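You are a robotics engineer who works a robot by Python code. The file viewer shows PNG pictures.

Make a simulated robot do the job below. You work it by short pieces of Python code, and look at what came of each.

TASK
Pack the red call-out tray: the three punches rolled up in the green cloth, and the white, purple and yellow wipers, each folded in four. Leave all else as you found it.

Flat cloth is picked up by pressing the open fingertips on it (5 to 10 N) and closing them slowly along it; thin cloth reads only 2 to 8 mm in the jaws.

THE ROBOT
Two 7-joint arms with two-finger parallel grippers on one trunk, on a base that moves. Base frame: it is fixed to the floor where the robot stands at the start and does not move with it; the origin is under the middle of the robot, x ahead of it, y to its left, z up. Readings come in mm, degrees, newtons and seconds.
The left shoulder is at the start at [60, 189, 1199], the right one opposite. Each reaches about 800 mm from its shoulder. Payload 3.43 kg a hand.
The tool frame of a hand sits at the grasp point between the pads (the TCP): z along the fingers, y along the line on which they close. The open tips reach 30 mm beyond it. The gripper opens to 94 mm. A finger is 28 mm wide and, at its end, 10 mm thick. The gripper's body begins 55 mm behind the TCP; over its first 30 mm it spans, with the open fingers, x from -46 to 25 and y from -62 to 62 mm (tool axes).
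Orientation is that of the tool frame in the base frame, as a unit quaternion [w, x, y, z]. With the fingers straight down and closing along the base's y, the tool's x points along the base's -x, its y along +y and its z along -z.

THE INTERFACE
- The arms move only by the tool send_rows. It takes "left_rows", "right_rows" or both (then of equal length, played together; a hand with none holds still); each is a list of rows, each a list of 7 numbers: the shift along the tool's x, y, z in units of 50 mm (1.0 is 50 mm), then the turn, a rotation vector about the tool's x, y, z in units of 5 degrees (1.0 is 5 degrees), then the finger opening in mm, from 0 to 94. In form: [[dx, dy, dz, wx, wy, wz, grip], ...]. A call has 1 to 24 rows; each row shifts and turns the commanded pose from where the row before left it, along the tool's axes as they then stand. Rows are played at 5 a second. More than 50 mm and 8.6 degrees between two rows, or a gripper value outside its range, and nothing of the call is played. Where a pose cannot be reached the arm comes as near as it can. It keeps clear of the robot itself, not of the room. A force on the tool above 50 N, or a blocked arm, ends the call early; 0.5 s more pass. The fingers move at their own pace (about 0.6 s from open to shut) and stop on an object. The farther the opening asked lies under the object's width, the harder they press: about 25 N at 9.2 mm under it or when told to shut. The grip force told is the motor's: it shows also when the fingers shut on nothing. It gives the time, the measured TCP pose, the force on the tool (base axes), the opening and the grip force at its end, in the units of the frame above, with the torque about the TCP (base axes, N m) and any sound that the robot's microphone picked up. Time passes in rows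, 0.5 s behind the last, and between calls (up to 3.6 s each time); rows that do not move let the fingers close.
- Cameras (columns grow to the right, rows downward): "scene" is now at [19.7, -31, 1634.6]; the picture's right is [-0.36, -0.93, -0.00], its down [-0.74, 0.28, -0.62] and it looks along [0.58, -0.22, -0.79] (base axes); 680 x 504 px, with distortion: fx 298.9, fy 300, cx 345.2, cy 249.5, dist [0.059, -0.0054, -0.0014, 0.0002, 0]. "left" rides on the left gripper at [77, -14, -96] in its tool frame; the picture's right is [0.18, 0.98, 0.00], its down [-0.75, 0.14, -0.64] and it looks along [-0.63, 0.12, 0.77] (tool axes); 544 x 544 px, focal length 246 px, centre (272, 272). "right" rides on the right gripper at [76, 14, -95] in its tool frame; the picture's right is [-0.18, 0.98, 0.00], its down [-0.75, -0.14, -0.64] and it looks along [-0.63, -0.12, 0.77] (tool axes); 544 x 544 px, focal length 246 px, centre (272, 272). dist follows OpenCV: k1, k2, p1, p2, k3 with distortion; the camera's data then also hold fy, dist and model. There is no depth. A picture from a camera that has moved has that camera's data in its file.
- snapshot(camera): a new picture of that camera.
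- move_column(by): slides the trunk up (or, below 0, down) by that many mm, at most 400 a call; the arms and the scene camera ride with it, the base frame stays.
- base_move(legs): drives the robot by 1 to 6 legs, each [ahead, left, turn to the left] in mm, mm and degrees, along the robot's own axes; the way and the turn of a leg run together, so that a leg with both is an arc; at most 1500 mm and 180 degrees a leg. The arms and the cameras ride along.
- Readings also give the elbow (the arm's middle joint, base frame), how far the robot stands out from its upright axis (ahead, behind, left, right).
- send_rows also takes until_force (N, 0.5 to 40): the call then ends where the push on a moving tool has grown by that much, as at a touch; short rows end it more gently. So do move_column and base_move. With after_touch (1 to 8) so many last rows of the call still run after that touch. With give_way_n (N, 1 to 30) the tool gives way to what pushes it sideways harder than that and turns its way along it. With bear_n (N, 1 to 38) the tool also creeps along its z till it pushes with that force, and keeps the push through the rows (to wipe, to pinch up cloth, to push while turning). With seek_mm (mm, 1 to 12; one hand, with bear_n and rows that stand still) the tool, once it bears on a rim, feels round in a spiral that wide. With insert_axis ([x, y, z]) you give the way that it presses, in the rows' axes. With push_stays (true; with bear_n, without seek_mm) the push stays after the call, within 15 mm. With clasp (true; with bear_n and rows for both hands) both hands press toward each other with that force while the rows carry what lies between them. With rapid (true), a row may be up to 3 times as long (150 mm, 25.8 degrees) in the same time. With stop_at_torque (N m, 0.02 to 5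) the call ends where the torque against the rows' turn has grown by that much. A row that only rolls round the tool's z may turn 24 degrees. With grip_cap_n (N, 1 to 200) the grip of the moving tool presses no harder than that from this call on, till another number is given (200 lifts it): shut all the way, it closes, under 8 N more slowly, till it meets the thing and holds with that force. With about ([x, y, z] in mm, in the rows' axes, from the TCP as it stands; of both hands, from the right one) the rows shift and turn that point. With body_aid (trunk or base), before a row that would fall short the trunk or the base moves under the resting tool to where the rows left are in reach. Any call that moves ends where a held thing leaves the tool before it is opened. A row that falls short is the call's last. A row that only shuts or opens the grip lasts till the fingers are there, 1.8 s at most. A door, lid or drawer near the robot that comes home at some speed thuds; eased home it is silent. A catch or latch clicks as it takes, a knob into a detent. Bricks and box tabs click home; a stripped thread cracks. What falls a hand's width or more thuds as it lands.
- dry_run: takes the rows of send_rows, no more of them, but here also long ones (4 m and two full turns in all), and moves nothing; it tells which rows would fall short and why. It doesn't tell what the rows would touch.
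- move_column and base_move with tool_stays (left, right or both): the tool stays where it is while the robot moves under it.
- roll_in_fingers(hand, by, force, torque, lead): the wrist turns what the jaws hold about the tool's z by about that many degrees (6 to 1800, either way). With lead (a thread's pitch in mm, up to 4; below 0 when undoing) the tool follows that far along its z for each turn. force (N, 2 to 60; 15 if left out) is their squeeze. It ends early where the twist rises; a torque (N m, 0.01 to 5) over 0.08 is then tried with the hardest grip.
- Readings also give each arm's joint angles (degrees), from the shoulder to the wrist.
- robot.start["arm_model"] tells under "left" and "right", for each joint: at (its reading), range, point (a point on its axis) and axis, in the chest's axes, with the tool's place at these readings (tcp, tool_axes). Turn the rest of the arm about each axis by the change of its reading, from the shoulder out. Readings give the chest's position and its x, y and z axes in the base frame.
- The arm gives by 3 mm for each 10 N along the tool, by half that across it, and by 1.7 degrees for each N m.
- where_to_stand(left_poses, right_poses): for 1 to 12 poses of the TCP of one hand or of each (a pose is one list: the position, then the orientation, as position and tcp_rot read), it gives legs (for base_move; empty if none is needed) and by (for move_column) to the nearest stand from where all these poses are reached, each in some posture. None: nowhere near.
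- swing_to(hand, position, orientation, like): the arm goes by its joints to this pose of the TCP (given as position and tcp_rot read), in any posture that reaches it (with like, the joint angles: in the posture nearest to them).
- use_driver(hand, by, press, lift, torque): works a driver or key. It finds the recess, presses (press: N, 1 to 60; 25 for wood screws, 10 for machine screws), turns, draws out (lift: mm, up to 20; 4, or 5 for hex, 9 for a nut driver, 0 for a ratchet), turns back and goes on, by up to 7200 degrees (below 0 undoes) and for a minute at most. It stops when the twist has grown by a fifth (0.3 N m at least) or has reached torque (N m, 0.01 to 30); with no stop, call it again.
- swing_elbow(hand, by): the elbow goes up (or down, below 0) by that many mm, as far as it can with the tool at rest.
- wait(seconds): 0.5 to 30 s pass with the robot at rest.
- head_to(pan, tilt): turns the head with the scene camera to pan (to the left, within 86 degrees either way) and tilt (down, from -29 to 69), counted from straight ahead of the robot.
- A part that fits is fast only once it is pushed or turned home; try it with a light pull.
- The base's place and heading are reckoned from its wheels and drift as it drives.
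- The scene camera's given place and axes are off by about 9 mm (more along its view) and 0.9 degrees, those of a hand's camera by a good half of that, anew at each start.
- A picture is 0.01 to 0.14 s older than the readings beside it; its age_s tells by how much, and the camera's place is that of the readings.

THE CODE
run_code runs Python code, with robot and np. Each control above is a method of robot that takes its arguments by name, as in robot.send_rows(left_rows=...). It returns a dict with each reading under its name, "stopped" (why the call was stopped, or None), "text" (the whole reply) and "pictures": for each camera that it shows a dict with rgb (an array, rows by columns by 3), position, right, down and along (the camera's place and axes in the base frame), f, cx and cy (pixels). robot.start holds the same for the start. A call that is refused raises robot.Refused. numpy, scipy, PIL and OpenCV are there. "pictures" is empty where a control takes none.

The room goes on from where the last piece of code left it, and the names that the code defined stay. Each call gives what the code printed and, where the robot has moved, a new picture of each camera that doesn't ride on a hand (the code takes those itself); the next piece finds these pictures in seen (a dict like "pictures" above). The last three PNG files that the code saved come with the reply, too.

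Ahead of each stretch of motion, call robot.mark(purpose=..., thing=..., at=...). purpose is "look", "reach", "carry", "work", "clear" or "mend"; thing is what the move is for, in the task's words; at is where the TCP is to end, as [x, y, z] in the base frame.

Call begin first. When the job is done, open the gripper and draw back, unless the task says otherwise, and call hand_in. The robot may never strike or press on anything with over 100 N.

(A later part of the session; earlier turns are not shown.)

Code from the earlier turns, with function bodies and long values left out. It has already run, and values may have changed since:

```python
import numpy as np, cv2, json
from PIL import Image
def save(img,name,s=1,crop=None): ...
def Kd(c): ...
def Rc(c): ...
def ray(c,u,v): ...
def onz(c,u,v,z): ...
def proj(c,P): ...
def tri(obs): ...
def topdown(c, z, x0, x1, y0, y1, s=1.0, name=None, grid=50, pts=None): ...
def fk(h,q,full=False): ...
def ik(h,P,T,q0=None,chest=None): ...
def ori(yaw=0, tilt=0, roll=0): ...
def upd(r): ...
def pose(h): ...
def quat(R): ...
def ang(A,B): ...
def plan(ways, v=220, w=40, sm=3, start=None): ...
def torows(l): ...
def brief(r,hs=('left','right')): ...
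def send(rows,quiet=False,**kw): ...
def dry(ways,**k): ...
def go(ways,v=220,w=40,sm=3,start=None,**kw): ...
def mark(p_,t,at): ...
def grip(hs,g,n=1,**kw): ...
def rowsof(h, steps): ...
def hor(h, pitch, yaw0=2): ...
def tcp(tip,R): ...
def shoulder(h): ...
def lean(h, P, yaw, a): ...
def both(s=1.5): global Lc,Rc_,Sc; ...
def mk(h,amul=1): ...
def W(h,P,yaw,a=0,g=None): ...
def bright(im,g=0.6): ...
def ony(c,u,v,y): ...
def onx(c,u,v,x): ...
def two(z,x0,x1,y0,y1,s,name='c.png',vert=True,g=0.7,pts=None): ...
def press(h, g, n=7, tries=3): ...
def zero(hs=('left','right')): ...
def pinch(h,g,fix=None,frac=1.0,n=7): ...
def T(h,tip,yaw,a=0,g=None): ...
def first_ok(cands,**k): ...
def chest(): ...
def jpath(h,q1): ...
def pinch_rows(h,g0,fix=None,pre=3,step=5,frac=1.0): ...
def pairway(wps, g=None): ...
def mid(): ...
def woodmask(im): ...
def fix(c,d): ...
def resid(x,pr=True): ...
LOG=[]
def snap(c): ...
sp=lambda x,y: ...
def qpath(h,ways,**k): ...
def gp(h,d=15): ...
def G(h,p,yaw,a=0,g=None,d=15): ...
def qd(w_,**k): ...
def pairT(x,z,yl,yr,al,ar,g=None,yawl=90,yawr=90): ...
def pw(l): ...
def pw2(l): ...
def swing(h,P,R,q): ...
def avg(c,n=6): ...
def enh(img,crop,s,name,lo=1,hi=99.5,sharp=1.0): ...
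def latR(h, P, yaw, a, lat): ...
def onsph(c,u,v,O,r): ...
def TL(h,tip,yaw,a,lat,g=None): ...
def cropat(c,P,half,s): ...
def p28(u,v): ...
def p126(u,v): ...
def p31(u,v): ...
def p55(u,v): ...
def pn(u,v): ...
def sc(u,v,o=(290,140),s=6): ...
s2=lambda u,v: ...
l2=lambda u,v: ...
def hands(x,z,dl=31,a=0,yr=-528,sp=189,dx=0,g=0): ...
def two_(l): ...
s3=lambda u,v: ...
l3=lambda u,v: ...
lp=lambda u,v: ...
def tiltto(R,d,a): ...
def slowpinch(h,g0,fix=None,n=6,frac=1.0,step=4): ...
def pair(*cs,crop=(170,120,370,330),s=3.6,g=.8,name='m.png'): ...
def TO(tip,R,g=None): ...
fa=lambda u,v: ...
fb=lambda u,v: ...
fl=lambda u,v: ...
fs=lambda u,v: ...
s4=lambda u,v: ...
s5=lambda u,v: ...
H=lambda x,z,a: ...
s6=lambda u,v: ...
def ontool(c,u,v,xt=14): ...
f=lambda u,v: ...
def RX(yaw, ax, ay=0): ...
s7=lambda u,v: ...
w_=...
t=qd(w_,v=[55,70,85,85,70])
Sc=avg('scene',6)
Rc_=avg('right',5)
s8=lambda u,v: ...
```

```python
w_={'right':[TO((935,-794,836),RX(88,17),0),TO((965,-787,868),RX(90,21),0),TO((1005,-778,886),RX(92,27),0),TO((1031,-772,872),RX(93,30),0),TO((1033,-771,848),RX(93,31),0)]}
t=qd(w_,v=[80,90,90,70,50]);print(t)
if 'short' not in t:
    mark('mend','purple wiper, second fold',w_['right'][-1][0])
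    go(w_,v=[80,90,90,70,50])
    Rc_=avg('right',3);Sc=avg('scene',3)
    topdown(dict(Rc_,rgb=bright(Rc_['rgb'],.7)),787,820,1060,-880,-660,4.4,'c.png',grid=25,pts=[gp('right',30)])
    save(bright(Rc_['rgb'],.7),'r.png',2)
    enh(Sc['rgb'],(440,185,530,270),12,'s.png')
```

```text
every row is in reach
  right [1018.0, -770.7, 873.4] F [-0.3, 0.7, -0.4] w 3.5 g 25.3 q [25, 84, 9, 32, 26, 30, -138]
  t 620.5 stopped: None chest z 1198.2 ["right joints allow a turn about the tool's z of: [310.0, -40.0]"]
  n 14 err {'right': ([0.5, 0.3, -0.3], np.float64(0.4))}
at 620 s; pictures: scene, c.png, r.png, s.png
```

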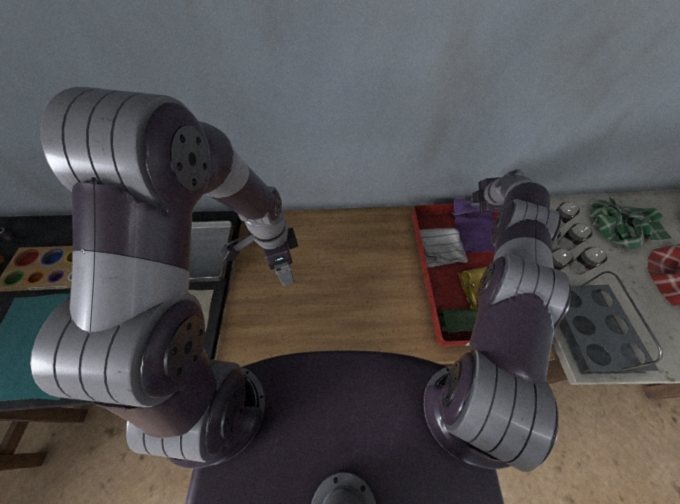

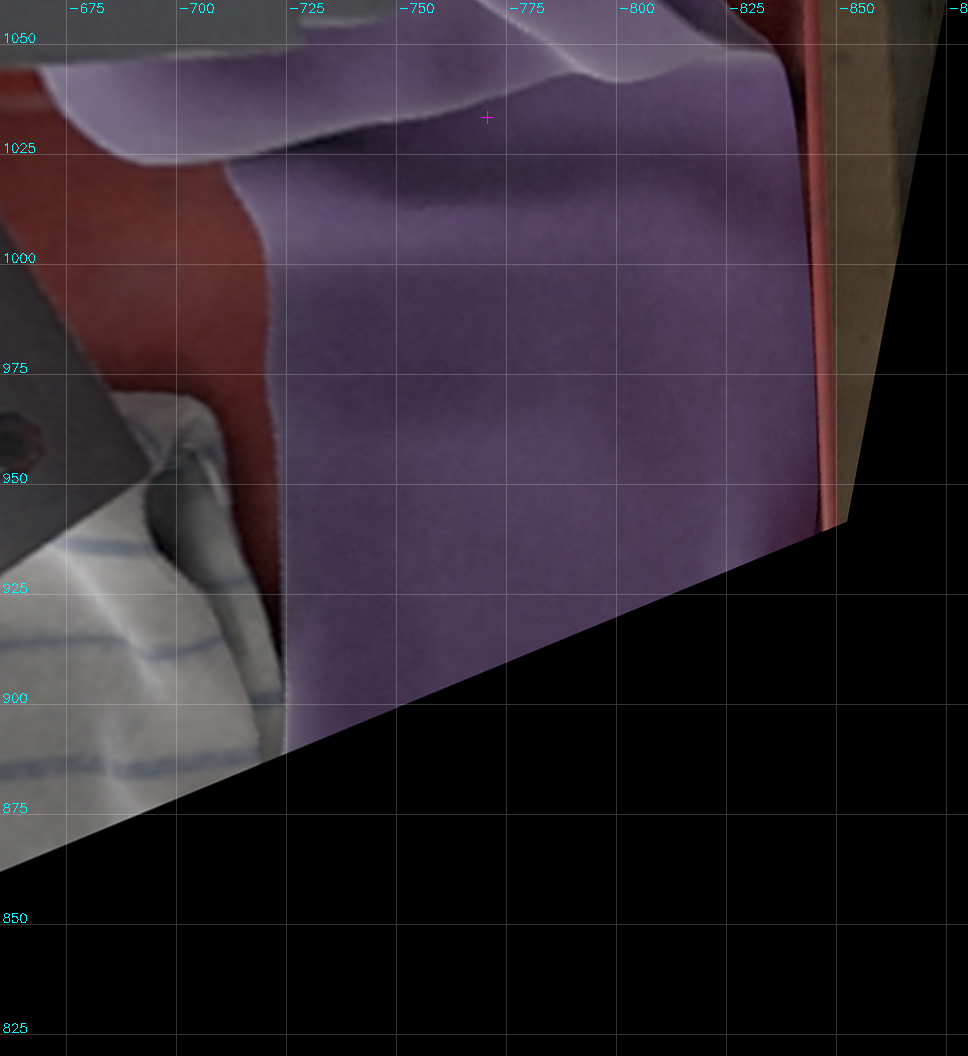

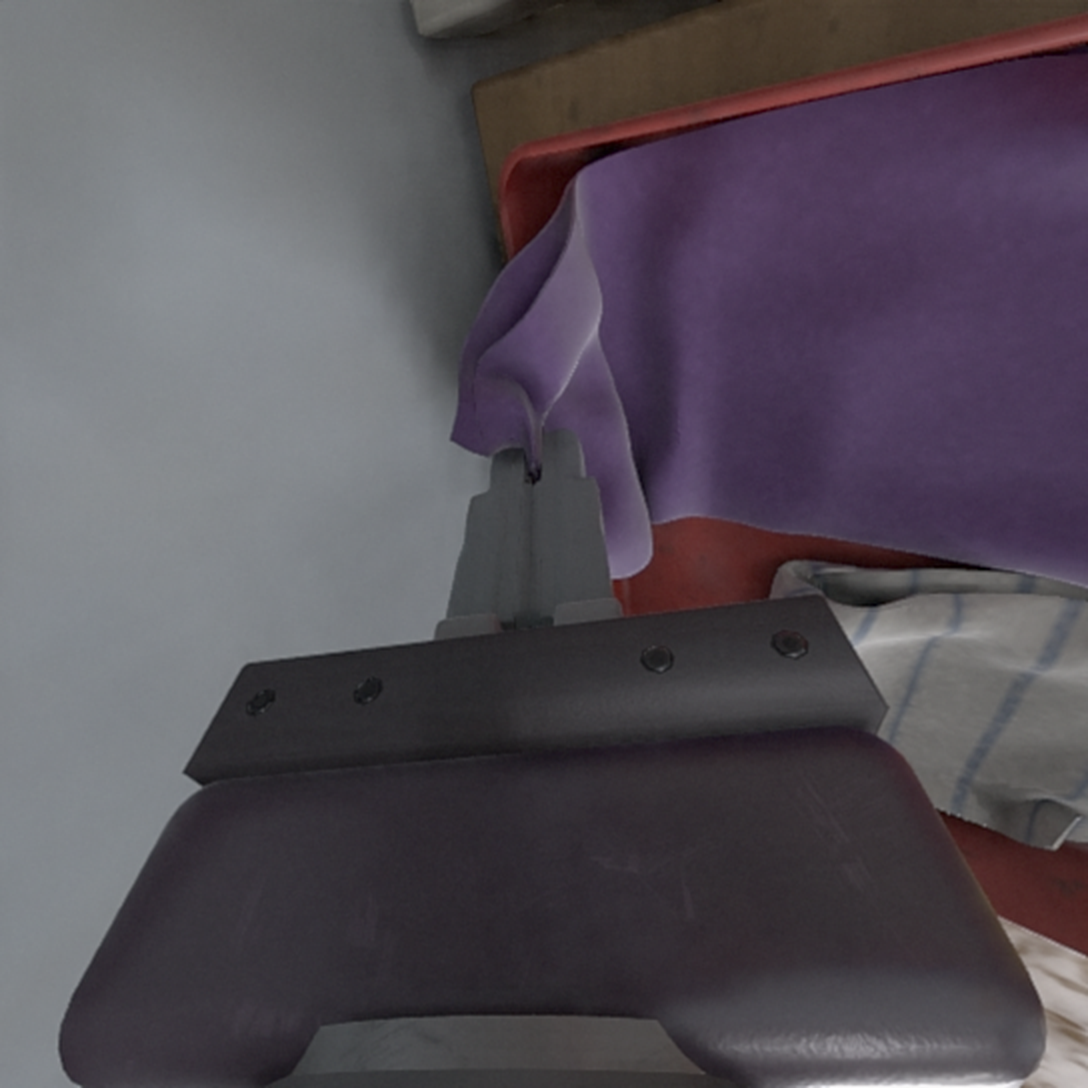

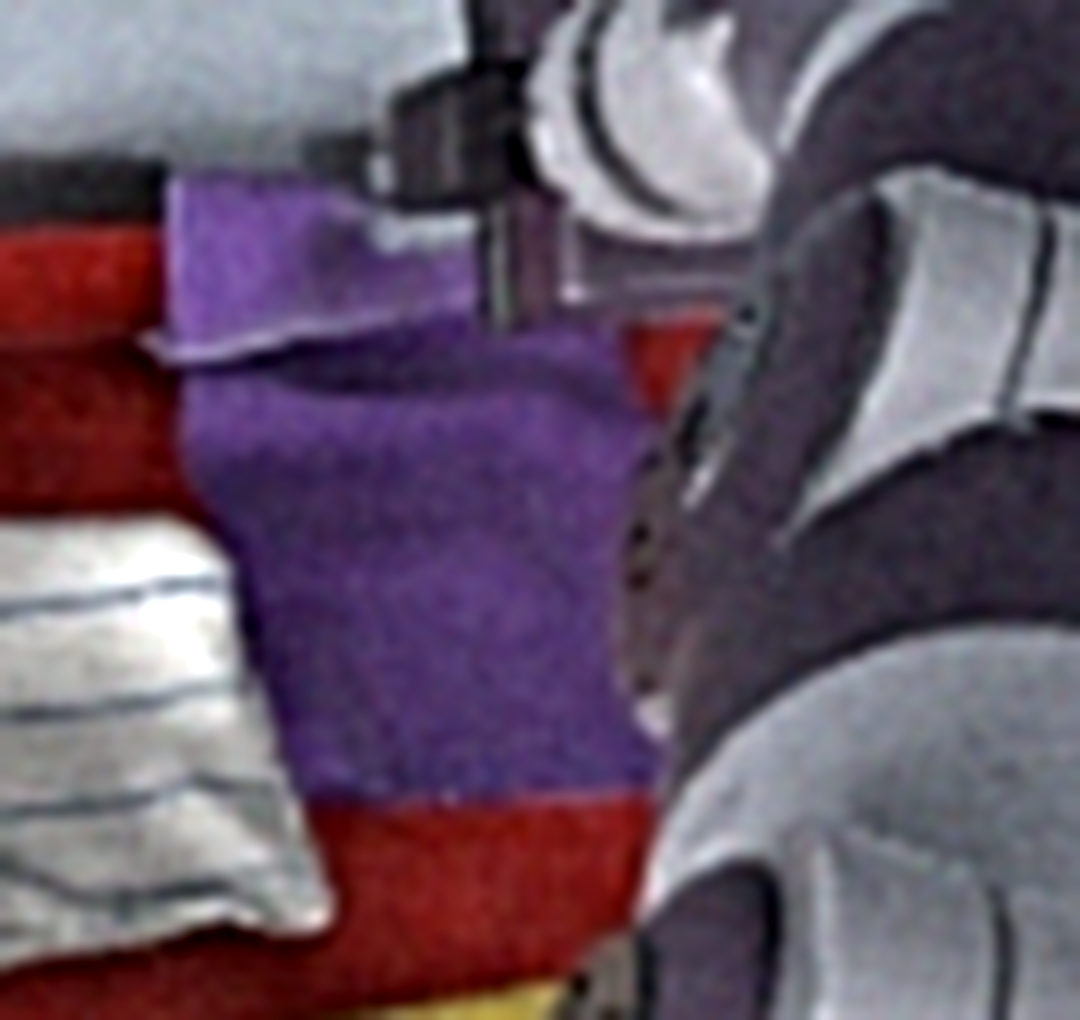

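```python
s9=lambda u,v:(Sc,440+u/12,185+v/12)
print(onz(*s9(290,805),787).round(),onz(*s9(640,791),787).round(),'before',onz(*s8(385,568),787).round(),onz(*s8(660,580),787).round())
w_={'right':[TO((1027,-774,882),RX(93,29),0),TO((996,-781,876),RX(92,25),0),TO((958,-786,851),RX(91,20),0),TO((932,-789,826),RX(90,17),0),TO((923,-789,809),RX(90,16),0)]}
t=qd(w_,v=[55,70,85,85,70]);print(t)
if 'short' not in t:
    mark('work','purple wiper, second fold',w_['right'][-1][0])
    go(w_,v=[55,70,85,85,70])
    Rc_=avg('right',3);Sc=avg('scene',3)
    topdown(dict(Rc_,rgb=bright(Rc_['rgb'],.7)),790,820,1060,-880,-660,4.4,'c.png',grid=25,pts=[gp('right',30)])
    enh(bright(Rc_['rgb'],.7),(105,120,370,310),5,'r.png')
    enh(Sc['rgb'],(450,205,515,260),16,'s.png')
```

```text
[ 878. -729.  787.] [ 882. -823.  787.] before [ 882. -733.  787.] [ 874. -856.  787.]
every row is in reach
  right [915.1, -788.4, 837.9] F [0.1, -0.3, -0.2] w 3.5 g 24.6 q [30, 72, 18, 47, 17, 30, -134]
  t 623.6 stopped: None chest z 1198.2 ["right joints allow a turn about the tool's z of: [300.0, -40.0]"]
  n 14 err {'right': ([0.4, 0.6, 0.1], np.float64(0.2))}
at 624 s; pictures: scene, c.png, r.png, s.png
```

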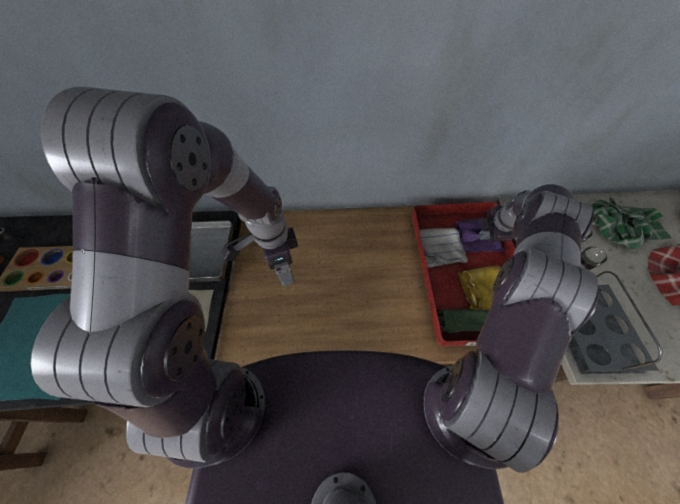

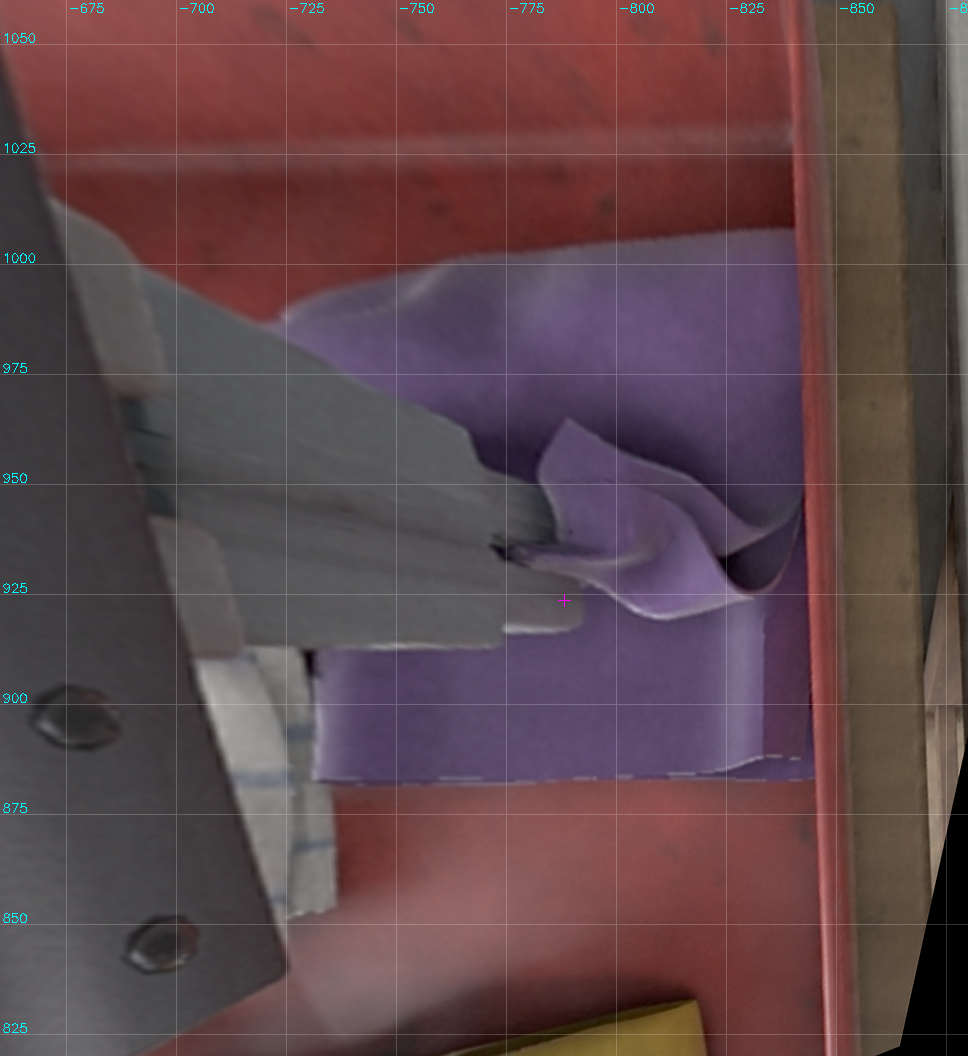

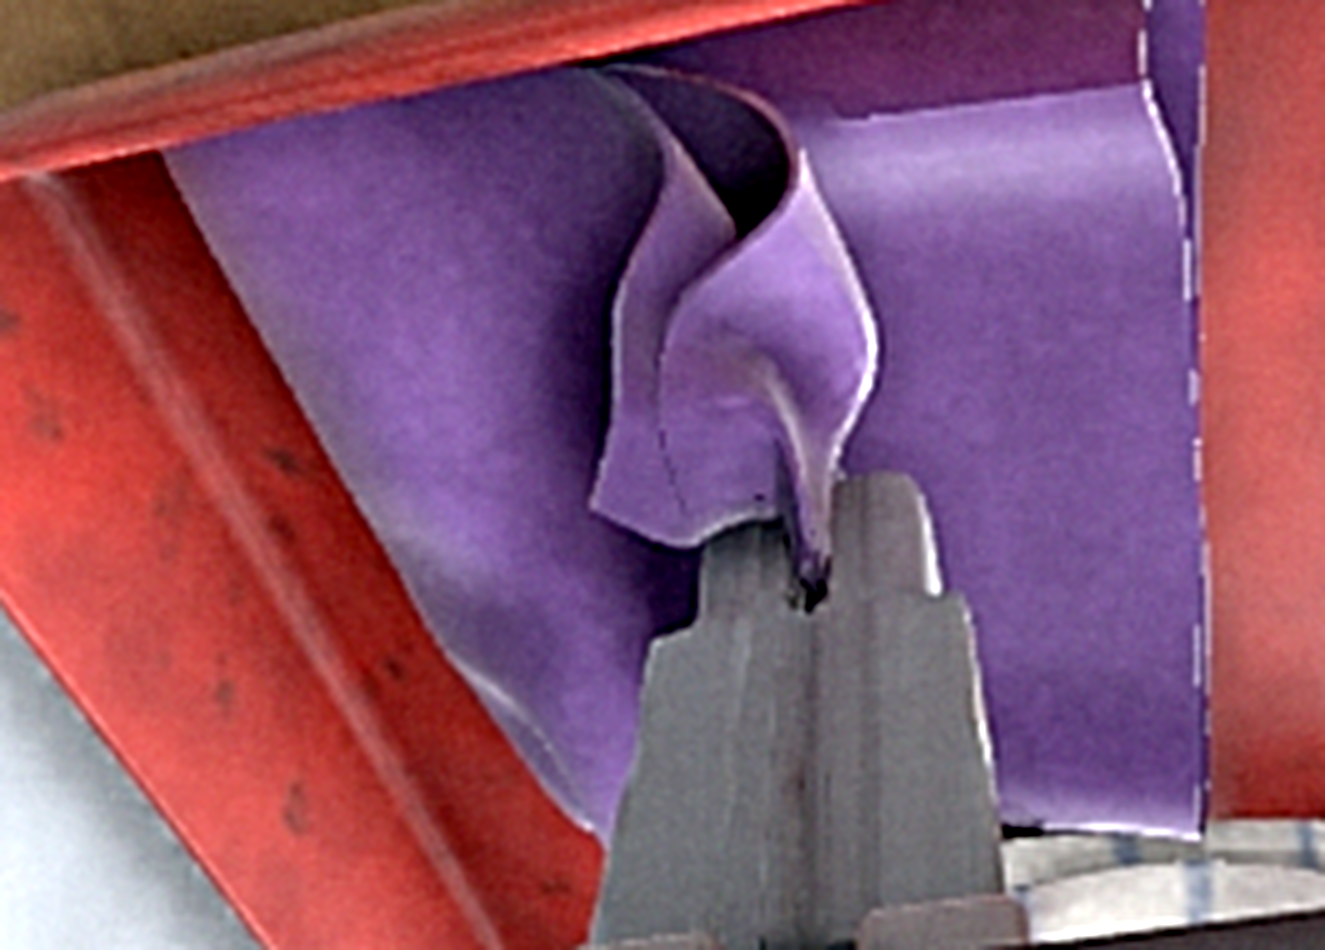

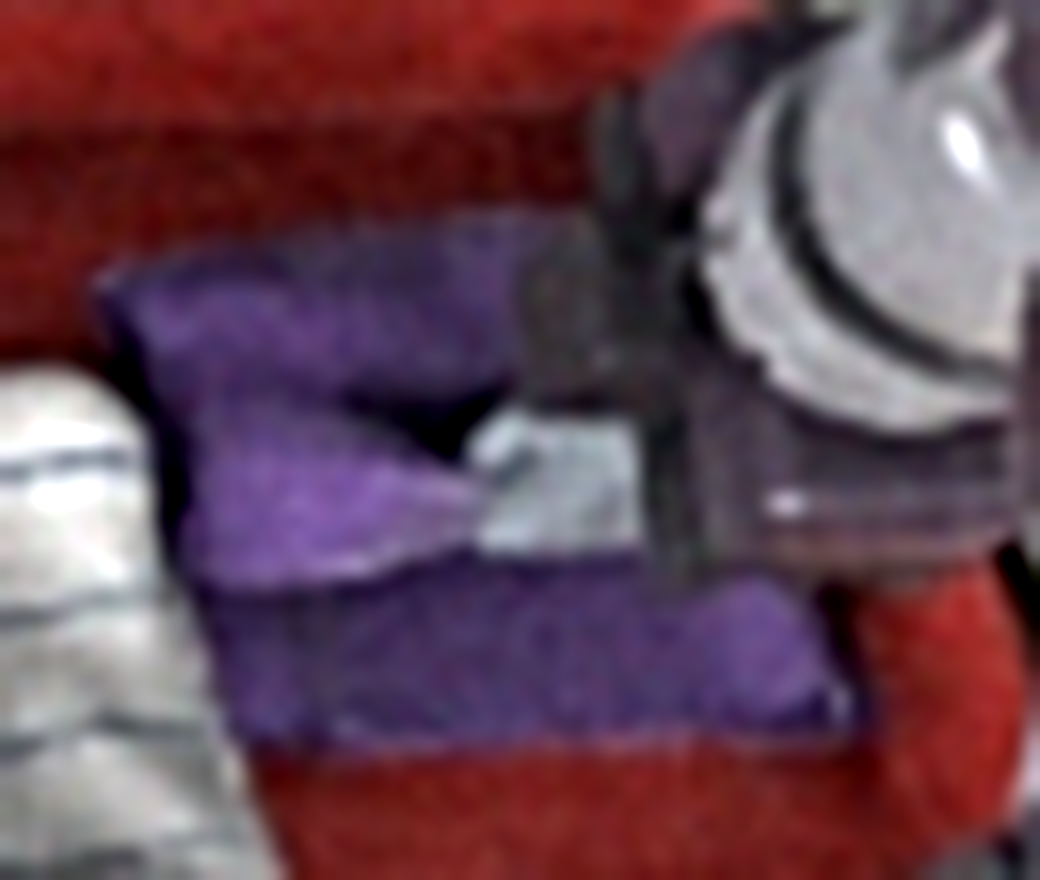

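```python
R=pose('right')[1]
mark('clear','purple wiper',tcp([860,-805,850],R))
go({'right':[TO((924,-789,811),R,62)]},v=40)
Rc_=avg('right',3);Sc=avg('scene',3)
topdown(dict(Rc_,rgb=bright(Rc_['rgb'],.7)),800,820,1060,-880,-660,4.4,'c.png',grid=25,pts=[gp('right',30)])
enh(bright(Rc_['rgb'],.7),(105,120,370,310),5,'r.png')
enh(Sc['rgb'],(450,205,515,260),16,'s.png')
```

```text
right [915.2, -789.9, 840.2] F [-0.2, 0.6, -0.5] w 62.3 g 0.1 q [30, 72, 18, 47, 16, 30, -134]
  t 625.6 stopped: None chest z 1198.2 ["right joints allow a turn about the tool's z of: [300.0, -40.0]"]
  n 5 err {'right': ([-0.5, -0.8, 0.4], np.float64(0.2))}
at 626 s; pictures: scene, c.png, r.png, s.png
```

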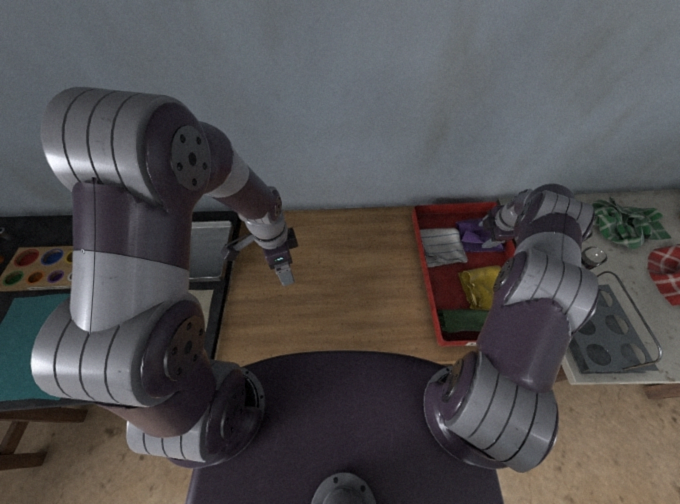

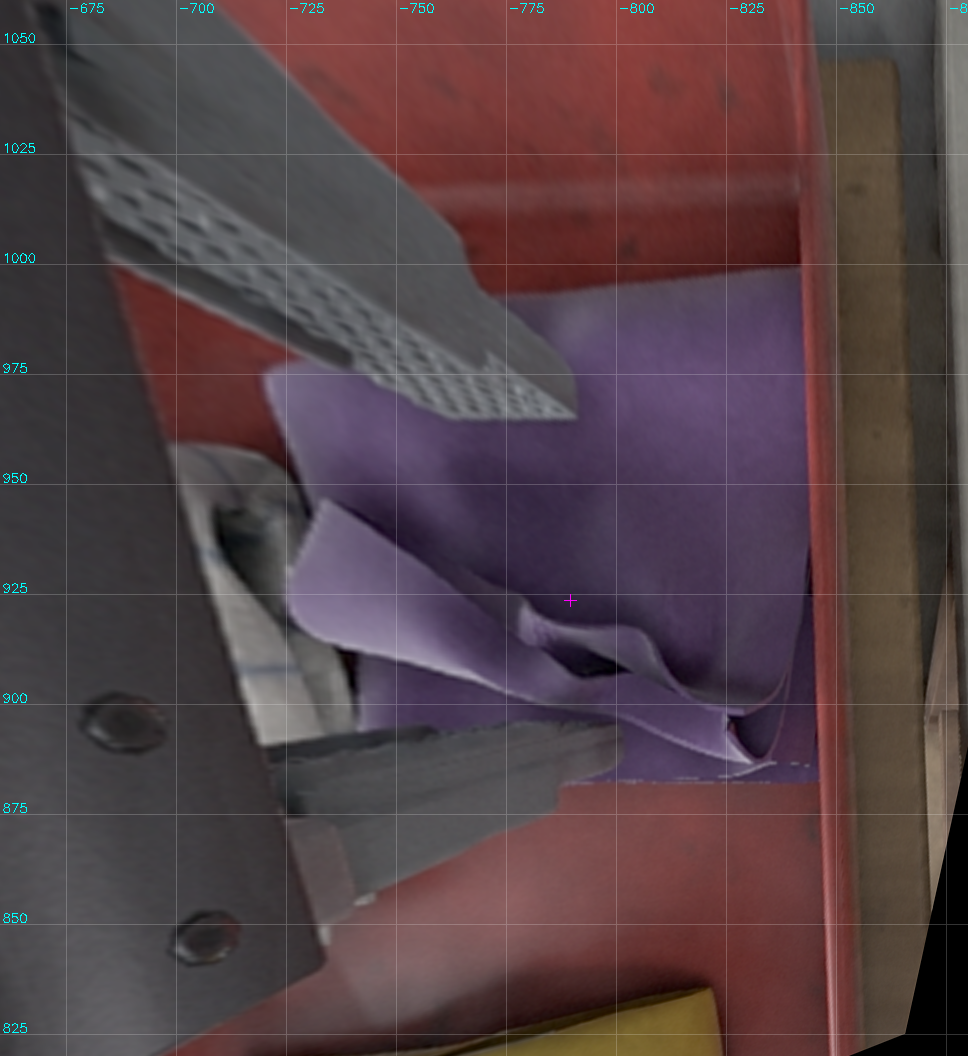

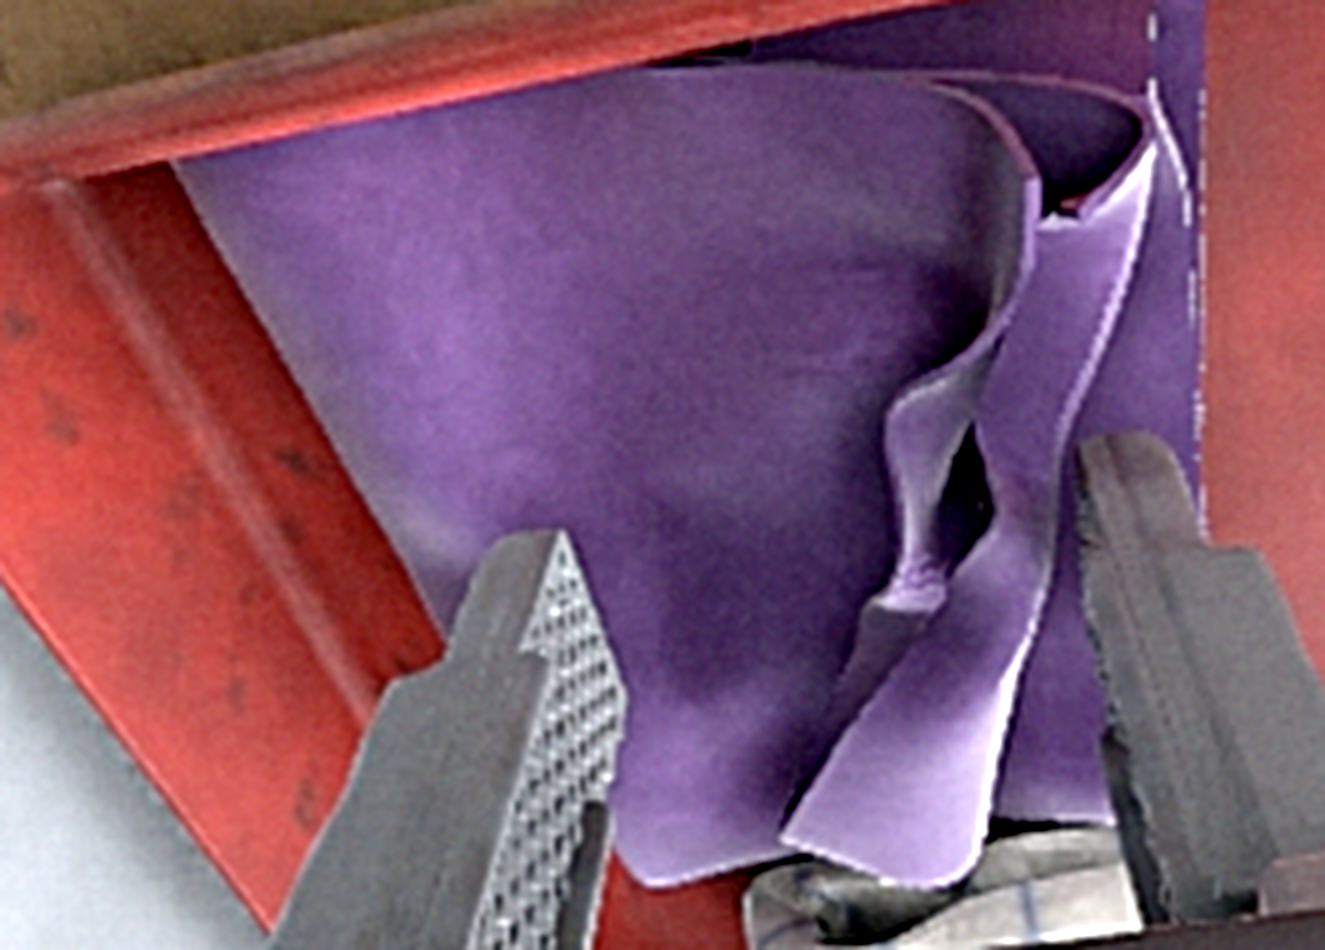

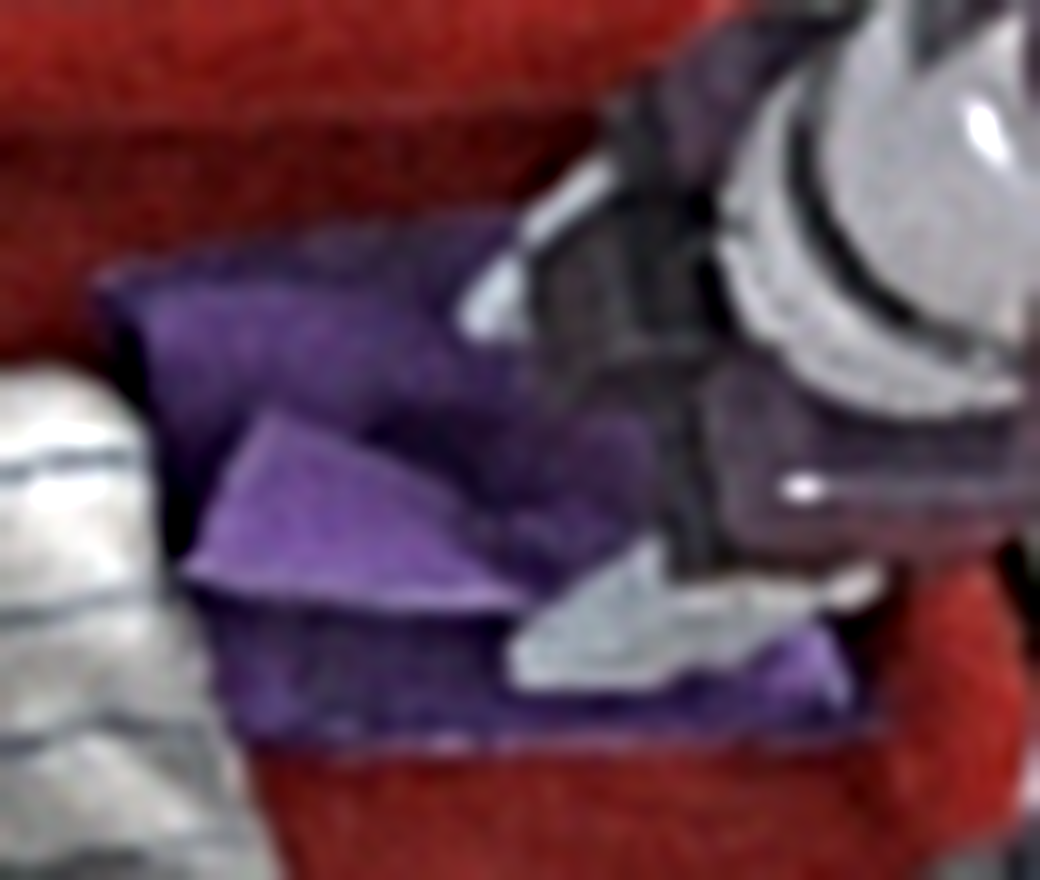

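```python
R7=RX(90,7)
w_={'right':[TO((921,-772,801),RX(90,9),62),TO((915,-769,797),R7,62),TO((866,-769,795),R7,30),TO((862,-772,850),RX(90,6),30)]}
t=qd(w_,v=[50,40,55,100],sm=2);print(t)
if 'short' not in t:
    mark('work','purple wiper, curled end',w_['right'][2][0])
    go(w_,v=[50,40,55,100],sm=2)
    Rc_=avg('right',3);Sc=avg('scene',3)
    topdown(dict(Rc_,rgb=bright(Rc_['rgb'],.7)),795,820,1060,-880,-660,4.4,'c.png',grid=25,pts=[gp('right',30)])
    save(bright(Rc_['rgb'],.7),'r.png',2)
    enh(Sc['rgb'],(450,205,515,260),16,'s.png')
```

```text
every row is in reach
  right [858.7, -770.9, 879.9] F [0.2, 0.5, 0.4] w 30.1 g 0.1 q [29, 58, 23, 62, 6, 33, -124]
  t 628.5 stopped: None chest z 1198.2 ["right joints allow a turn about the tool's z of: [290.0, -40.0]"]
  n 12 err {'right': ([-0.2, 1.1, 0.1], np.float64(0.3))}
at 628 s; pictures: scene, c.png, r.png, s.png
```

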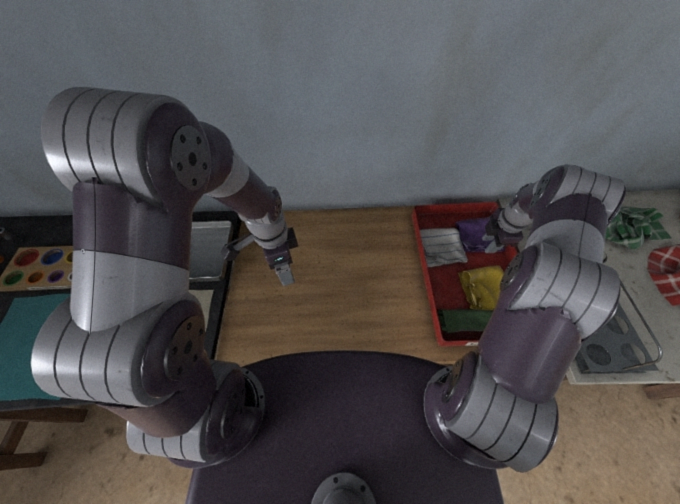

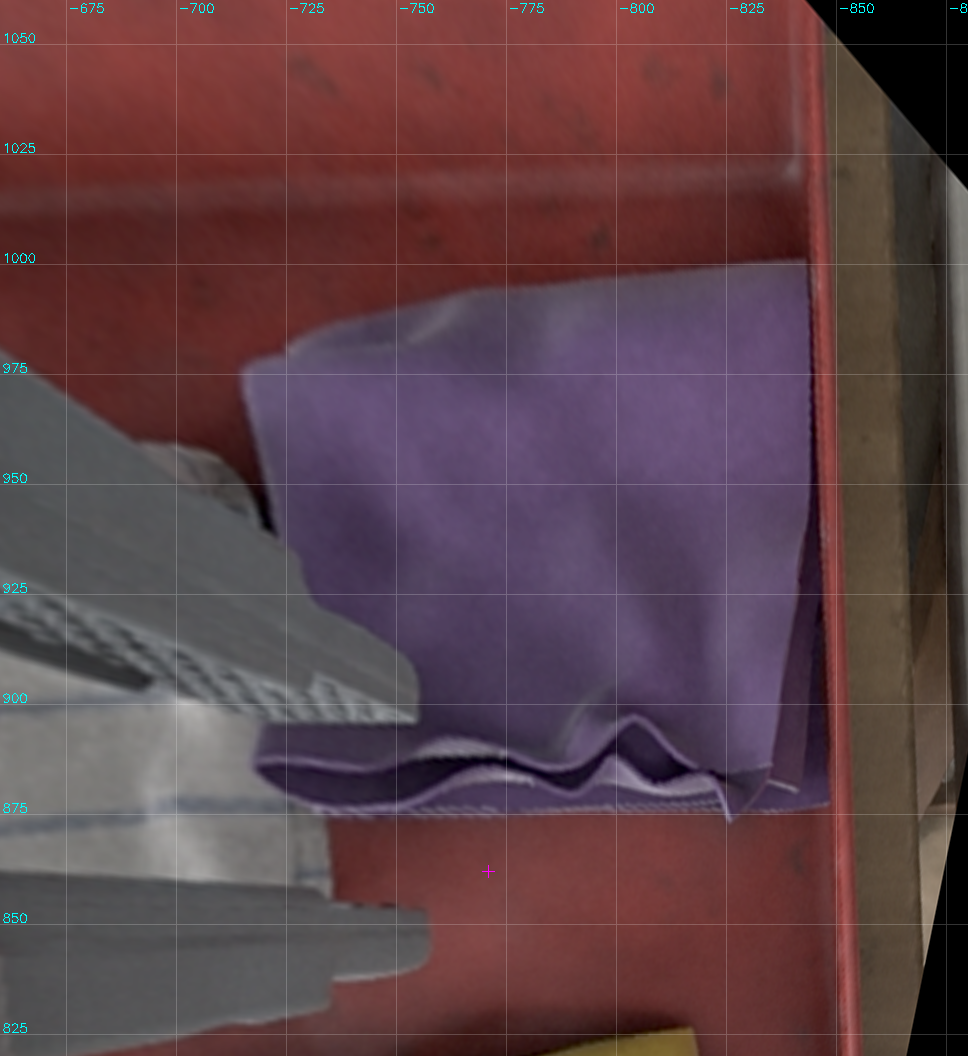

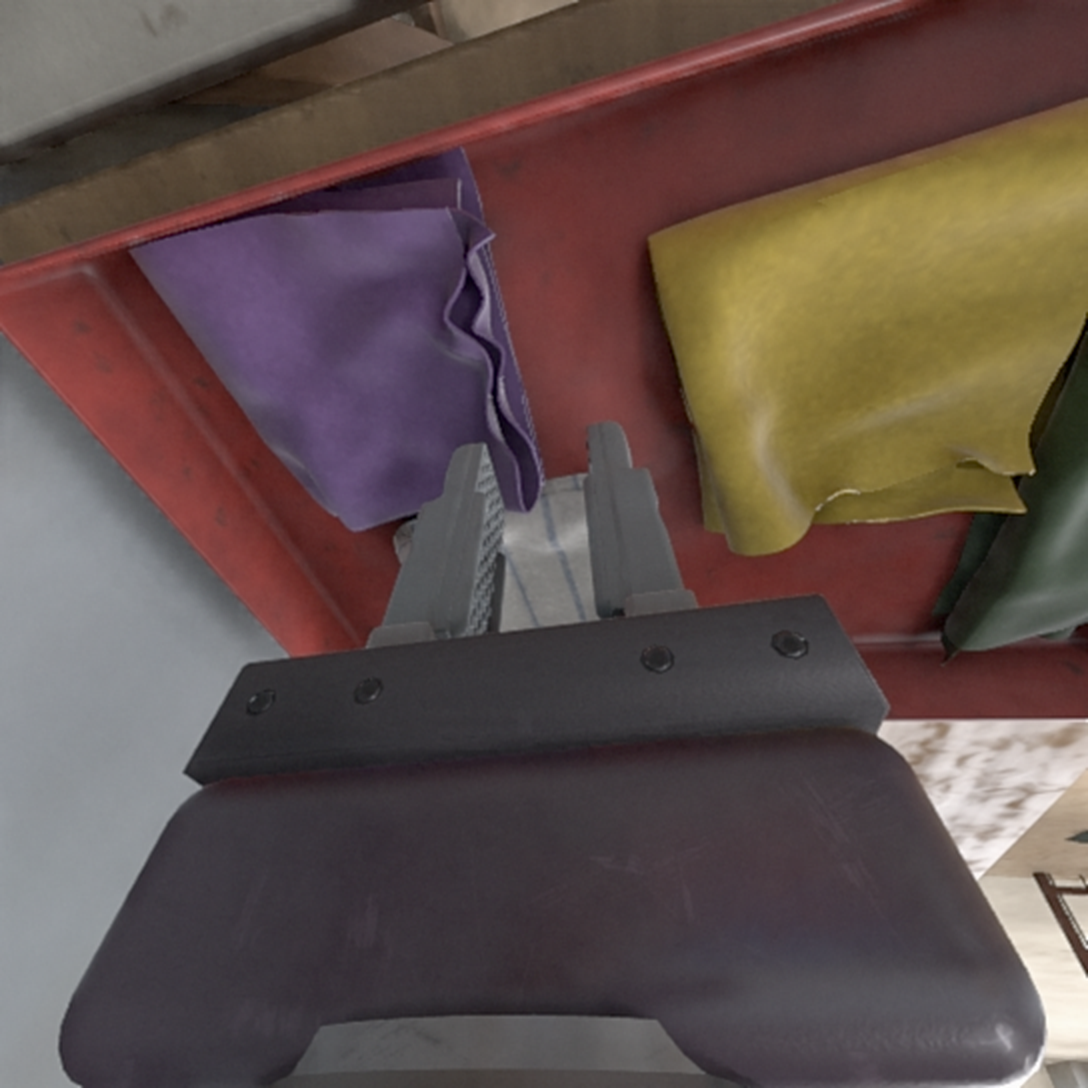

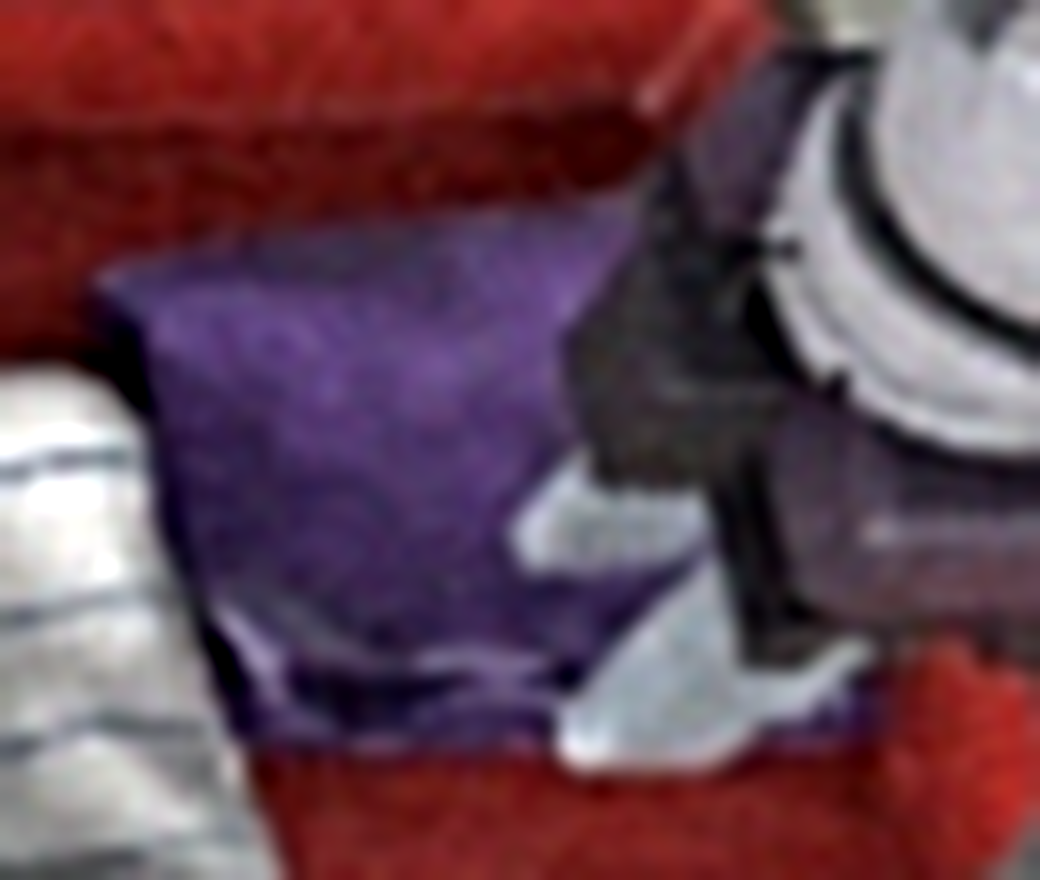

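```python
ri=[(k,l[1]) for k,l in enumerate(LOG) if l[0]=='right']
cY=[c for k,c in ri if np.linalg.norm(c['position']-np.array([660,-660,975]))<25][-1];print(cY['position'],Rc_['position'])
print('yellow top corner',tri([(cY,424/2,270/2),(Rc_,1032/2,472/2)]))
print('yellow 2nd corner',tri([(cY,450/2,274/2),(Rc_,1025/2,513/2)]))
print('yellow fold corner open side / spine',tri([(cY,176/2,305/2),(Rc_,1087/2,100/2)]))
print('yellow bottom spine corner',tri([(cY,549/2,519/2),(Rc_,705/2,530/2)]))
print('yellow loop end',tri([(cY,515/2,545/2),(Rc_,735/2,548/2)]),tri([(cY,497/2,500/2),(Rc_,790/2,545/2)]))
print('yellow wave',tri([(cY,470/2,415/2),(Rc_,858/2,492/2)]),tri([(cY,415/2,342/2),(Rc_,970/2,458/2)]))
cP=[c for k,c in ri if abs(c['position'][0]-892)<12 and abs(c['position'][2]-932)<12][-1]
sP=lambda u,v:(Sc,450+u/16,205+v/16)
print('purple spine end',tri([sP(215,600),(Rc_,520/2,512/2)]),'bottom spine corner',tri([sP(240,750),(Rc_,543/2,482/2)]))
enh(Sc['rgb'],(410,195,530,345),8,'s.png')
cW=[c for k,c in ri if np.linalg.norm(c['position']-np.array([762,-526,966]))<12][-1]
cW2=LOG[261][1]
enh(bright(cW['rgb'],.7),(30,180,220,340),6,'a.png')
cW3=[c for k,c in ri if abs(c['position'][0]-895)<15 and abs(c['position'][1]+604)<8 and abs(c['position'][2]-1015)<8][-1];print(cW3['position'])
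enh(bright(cW3['rgb'],.7),(170,0,420,140),5,'b.png')
```

```text
[ 660.6 -655.5  974.9] [ 833.3 -846.8  973.1]
yellow top corner (array([ 691. , -721.9,  801.2]), [2.9, 2.9])
yellow 2nd corner (array([ 692. , -709.9,  809.2]), [3.9, 3.9])
yellow fold corner open side / spine (array([ 704.2, -831.2,  784.1]), [7.8, 7.8])
yellow bottom spine corner (array([ 803.9, -691.4,  783.5]), [2.3, 2.3])
yellow loop end (array([ 796.7, -702.8,  811.7]), [1.0, 1.0]) (array([ 774.3, -705.9,  813.1]), [3.5, 3.5])
yellow wave (array([ 745.2, -716.6,  795.8]), [4.0, 4.0]) (array([ 713.6, -730.7,  801.3]), [2.9, 2.9])
Traceback (most recent call last):
  File "code232", line 9, in <module>
    cP=[c for k,c in ri if abs(c['position'][0]-892)<12 and abs(c['position'][2]-932)<12][-1]
       ~~~~~~~~~~~~~~~~~~~~~~~~~~~~~~~~~~~~~~~~~~~~~~~~~~~~~~~~~~~~~~~~~~~~~~~~~~~~~~~~~~^^^^
IndexError: list index out of range
at 628 s; pictures: none, as the robot has not moved
```

```python
sP=lambda u,v:(Sc,450+u/16,205+v/16)
print('purple spine end',tri([sP(215,600),(Rc_,520/2,512/2)]),'bottom spine corner',tri([sP(240,750),(Rc_,543/2,482/2)]))
enh(Sc['rgb'],(410,195,530,345),8,'s.png')
last=None
for k,c in ri[-90:]:
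    p=c['position'].round()
    if last is None or np.abs(p-last).max()>2: print(k,p.tolist(),end='; ')
    last=p
```

```text
purple spine end (array([ 891.6, -724.4,  810.2]), [7.5, 7.5]) bottom spine corner (array([ 876.1, -730.3,  791.5]), [0.1, 0.1])
205 [813.0, -543.0, 1000.0]; 214 [924.0, -621.0, 975.0]; 217 [940.0, -630.0, 906.0]; 219 [830.0, -594.0, 1072.0]; 252 [831.0, -594.0, 1197.0]; 265 [882.0, -603.0, 1013.0]; 268 [745.0, -596.0, 943.0]; 271 [735.0, -596.0, 923.0]; 296 [691.0, -507.0, 964.0]; 304 [693.0, -511.0, 907.0]; 305 [695.0, -494.0, 907.0]; 306 [672.0, -839.0, 1043.0]; 310 [678.0, -868.0, 1022.0]; 314 [661.0, -709.0, 928.0]; 318 [661.0, -656.0, 975.0]; 330 [800.0, -209.0, 954.0]; 338 [805.0, -210.0, 904.0]; 340 [807.0, -191.0, 901.0]; 347 [783.0, -225.0, 940.0]; 350 [808.0, -363.0, 1008.0]; 362 [718.0, -603.0, 1194.0]; 376 [696.0, -606.0, 1174.0]; 379 [895.0, -606.0, 1016.0]; 381 [834.0, -504.0, 1012.0]; 391 [755.0, -518.0, 943.0]; 397 [762.0, -525.0, 967.0]; 406 [786.0, -533.0, 907.0]; 407 [786.0, -516.0, 907.0]; 413 [746.0, -872.0, 1176.0]; 418 [946.0, -860.0, 1034.0]; 423 [871.0, -873.0, 924.0]; 439 [960.0, -847.0, 950.0]; 445 [874.0, -864.0, 925.0]; 451 [875.0, -866.0, 928.0]; 457 [833.0, -847.0, 973.0];
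at 628 s; pictures: s.png
```

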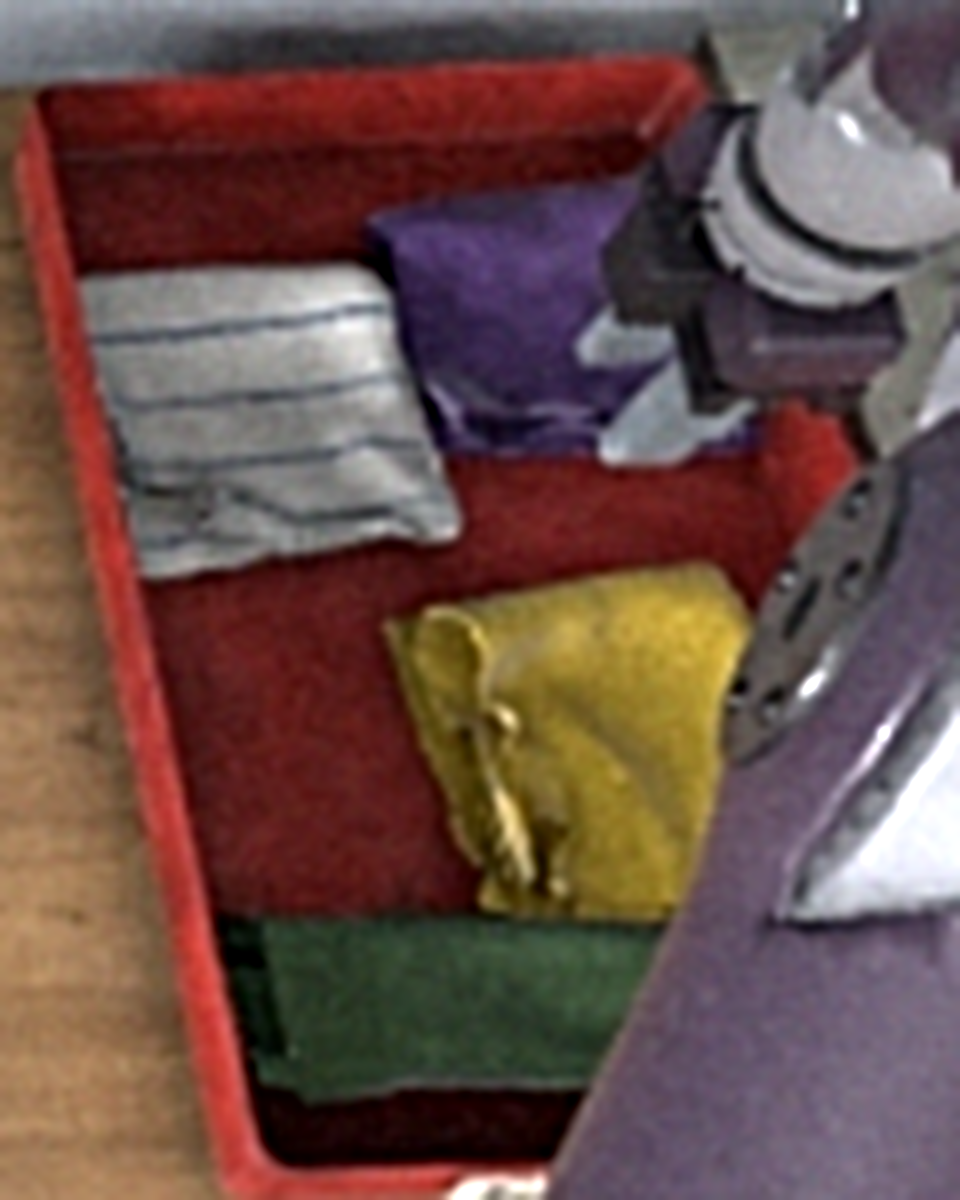

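```python
ims=[]
for k in (217,379,397,381,310,418):
    c=LOG[k][1];uv=np.ravel(proj(c,np.array([850,-625,795.])))
    dist=np.linalg.norm(c['position']-np.array([850,-625,795.]));hw=int(246*62/dist)
    a=np.pad(bright(c['rgb'],.75),((200,200),(200,200),(0,0)))
    u,v=int(uv[0]),int(uv[1])
    a=a[v+200-hw:v+200+hw,u+200-hw:u+200+hw].astype(np.uint8)
    a=cv2.resize(a,(520,520),interpolation=cv2.INTER_CUBIC);a=np.clip((a.astype(float)-40)*1.5,0,255).astype(np.uint8)
    cv2.putText(a,f'{k} {u-hw},{v-hw} x{520/2/hw:.2f}',(4,16),0,.55,(255,255,0),1);ims.append(a)
Image.fromarray(np.vstack([np.hstack(ims[:3]),np.hstack(ims[3:])])).save('m.png')
```

```text
at 628 s; pictures: m.png
```

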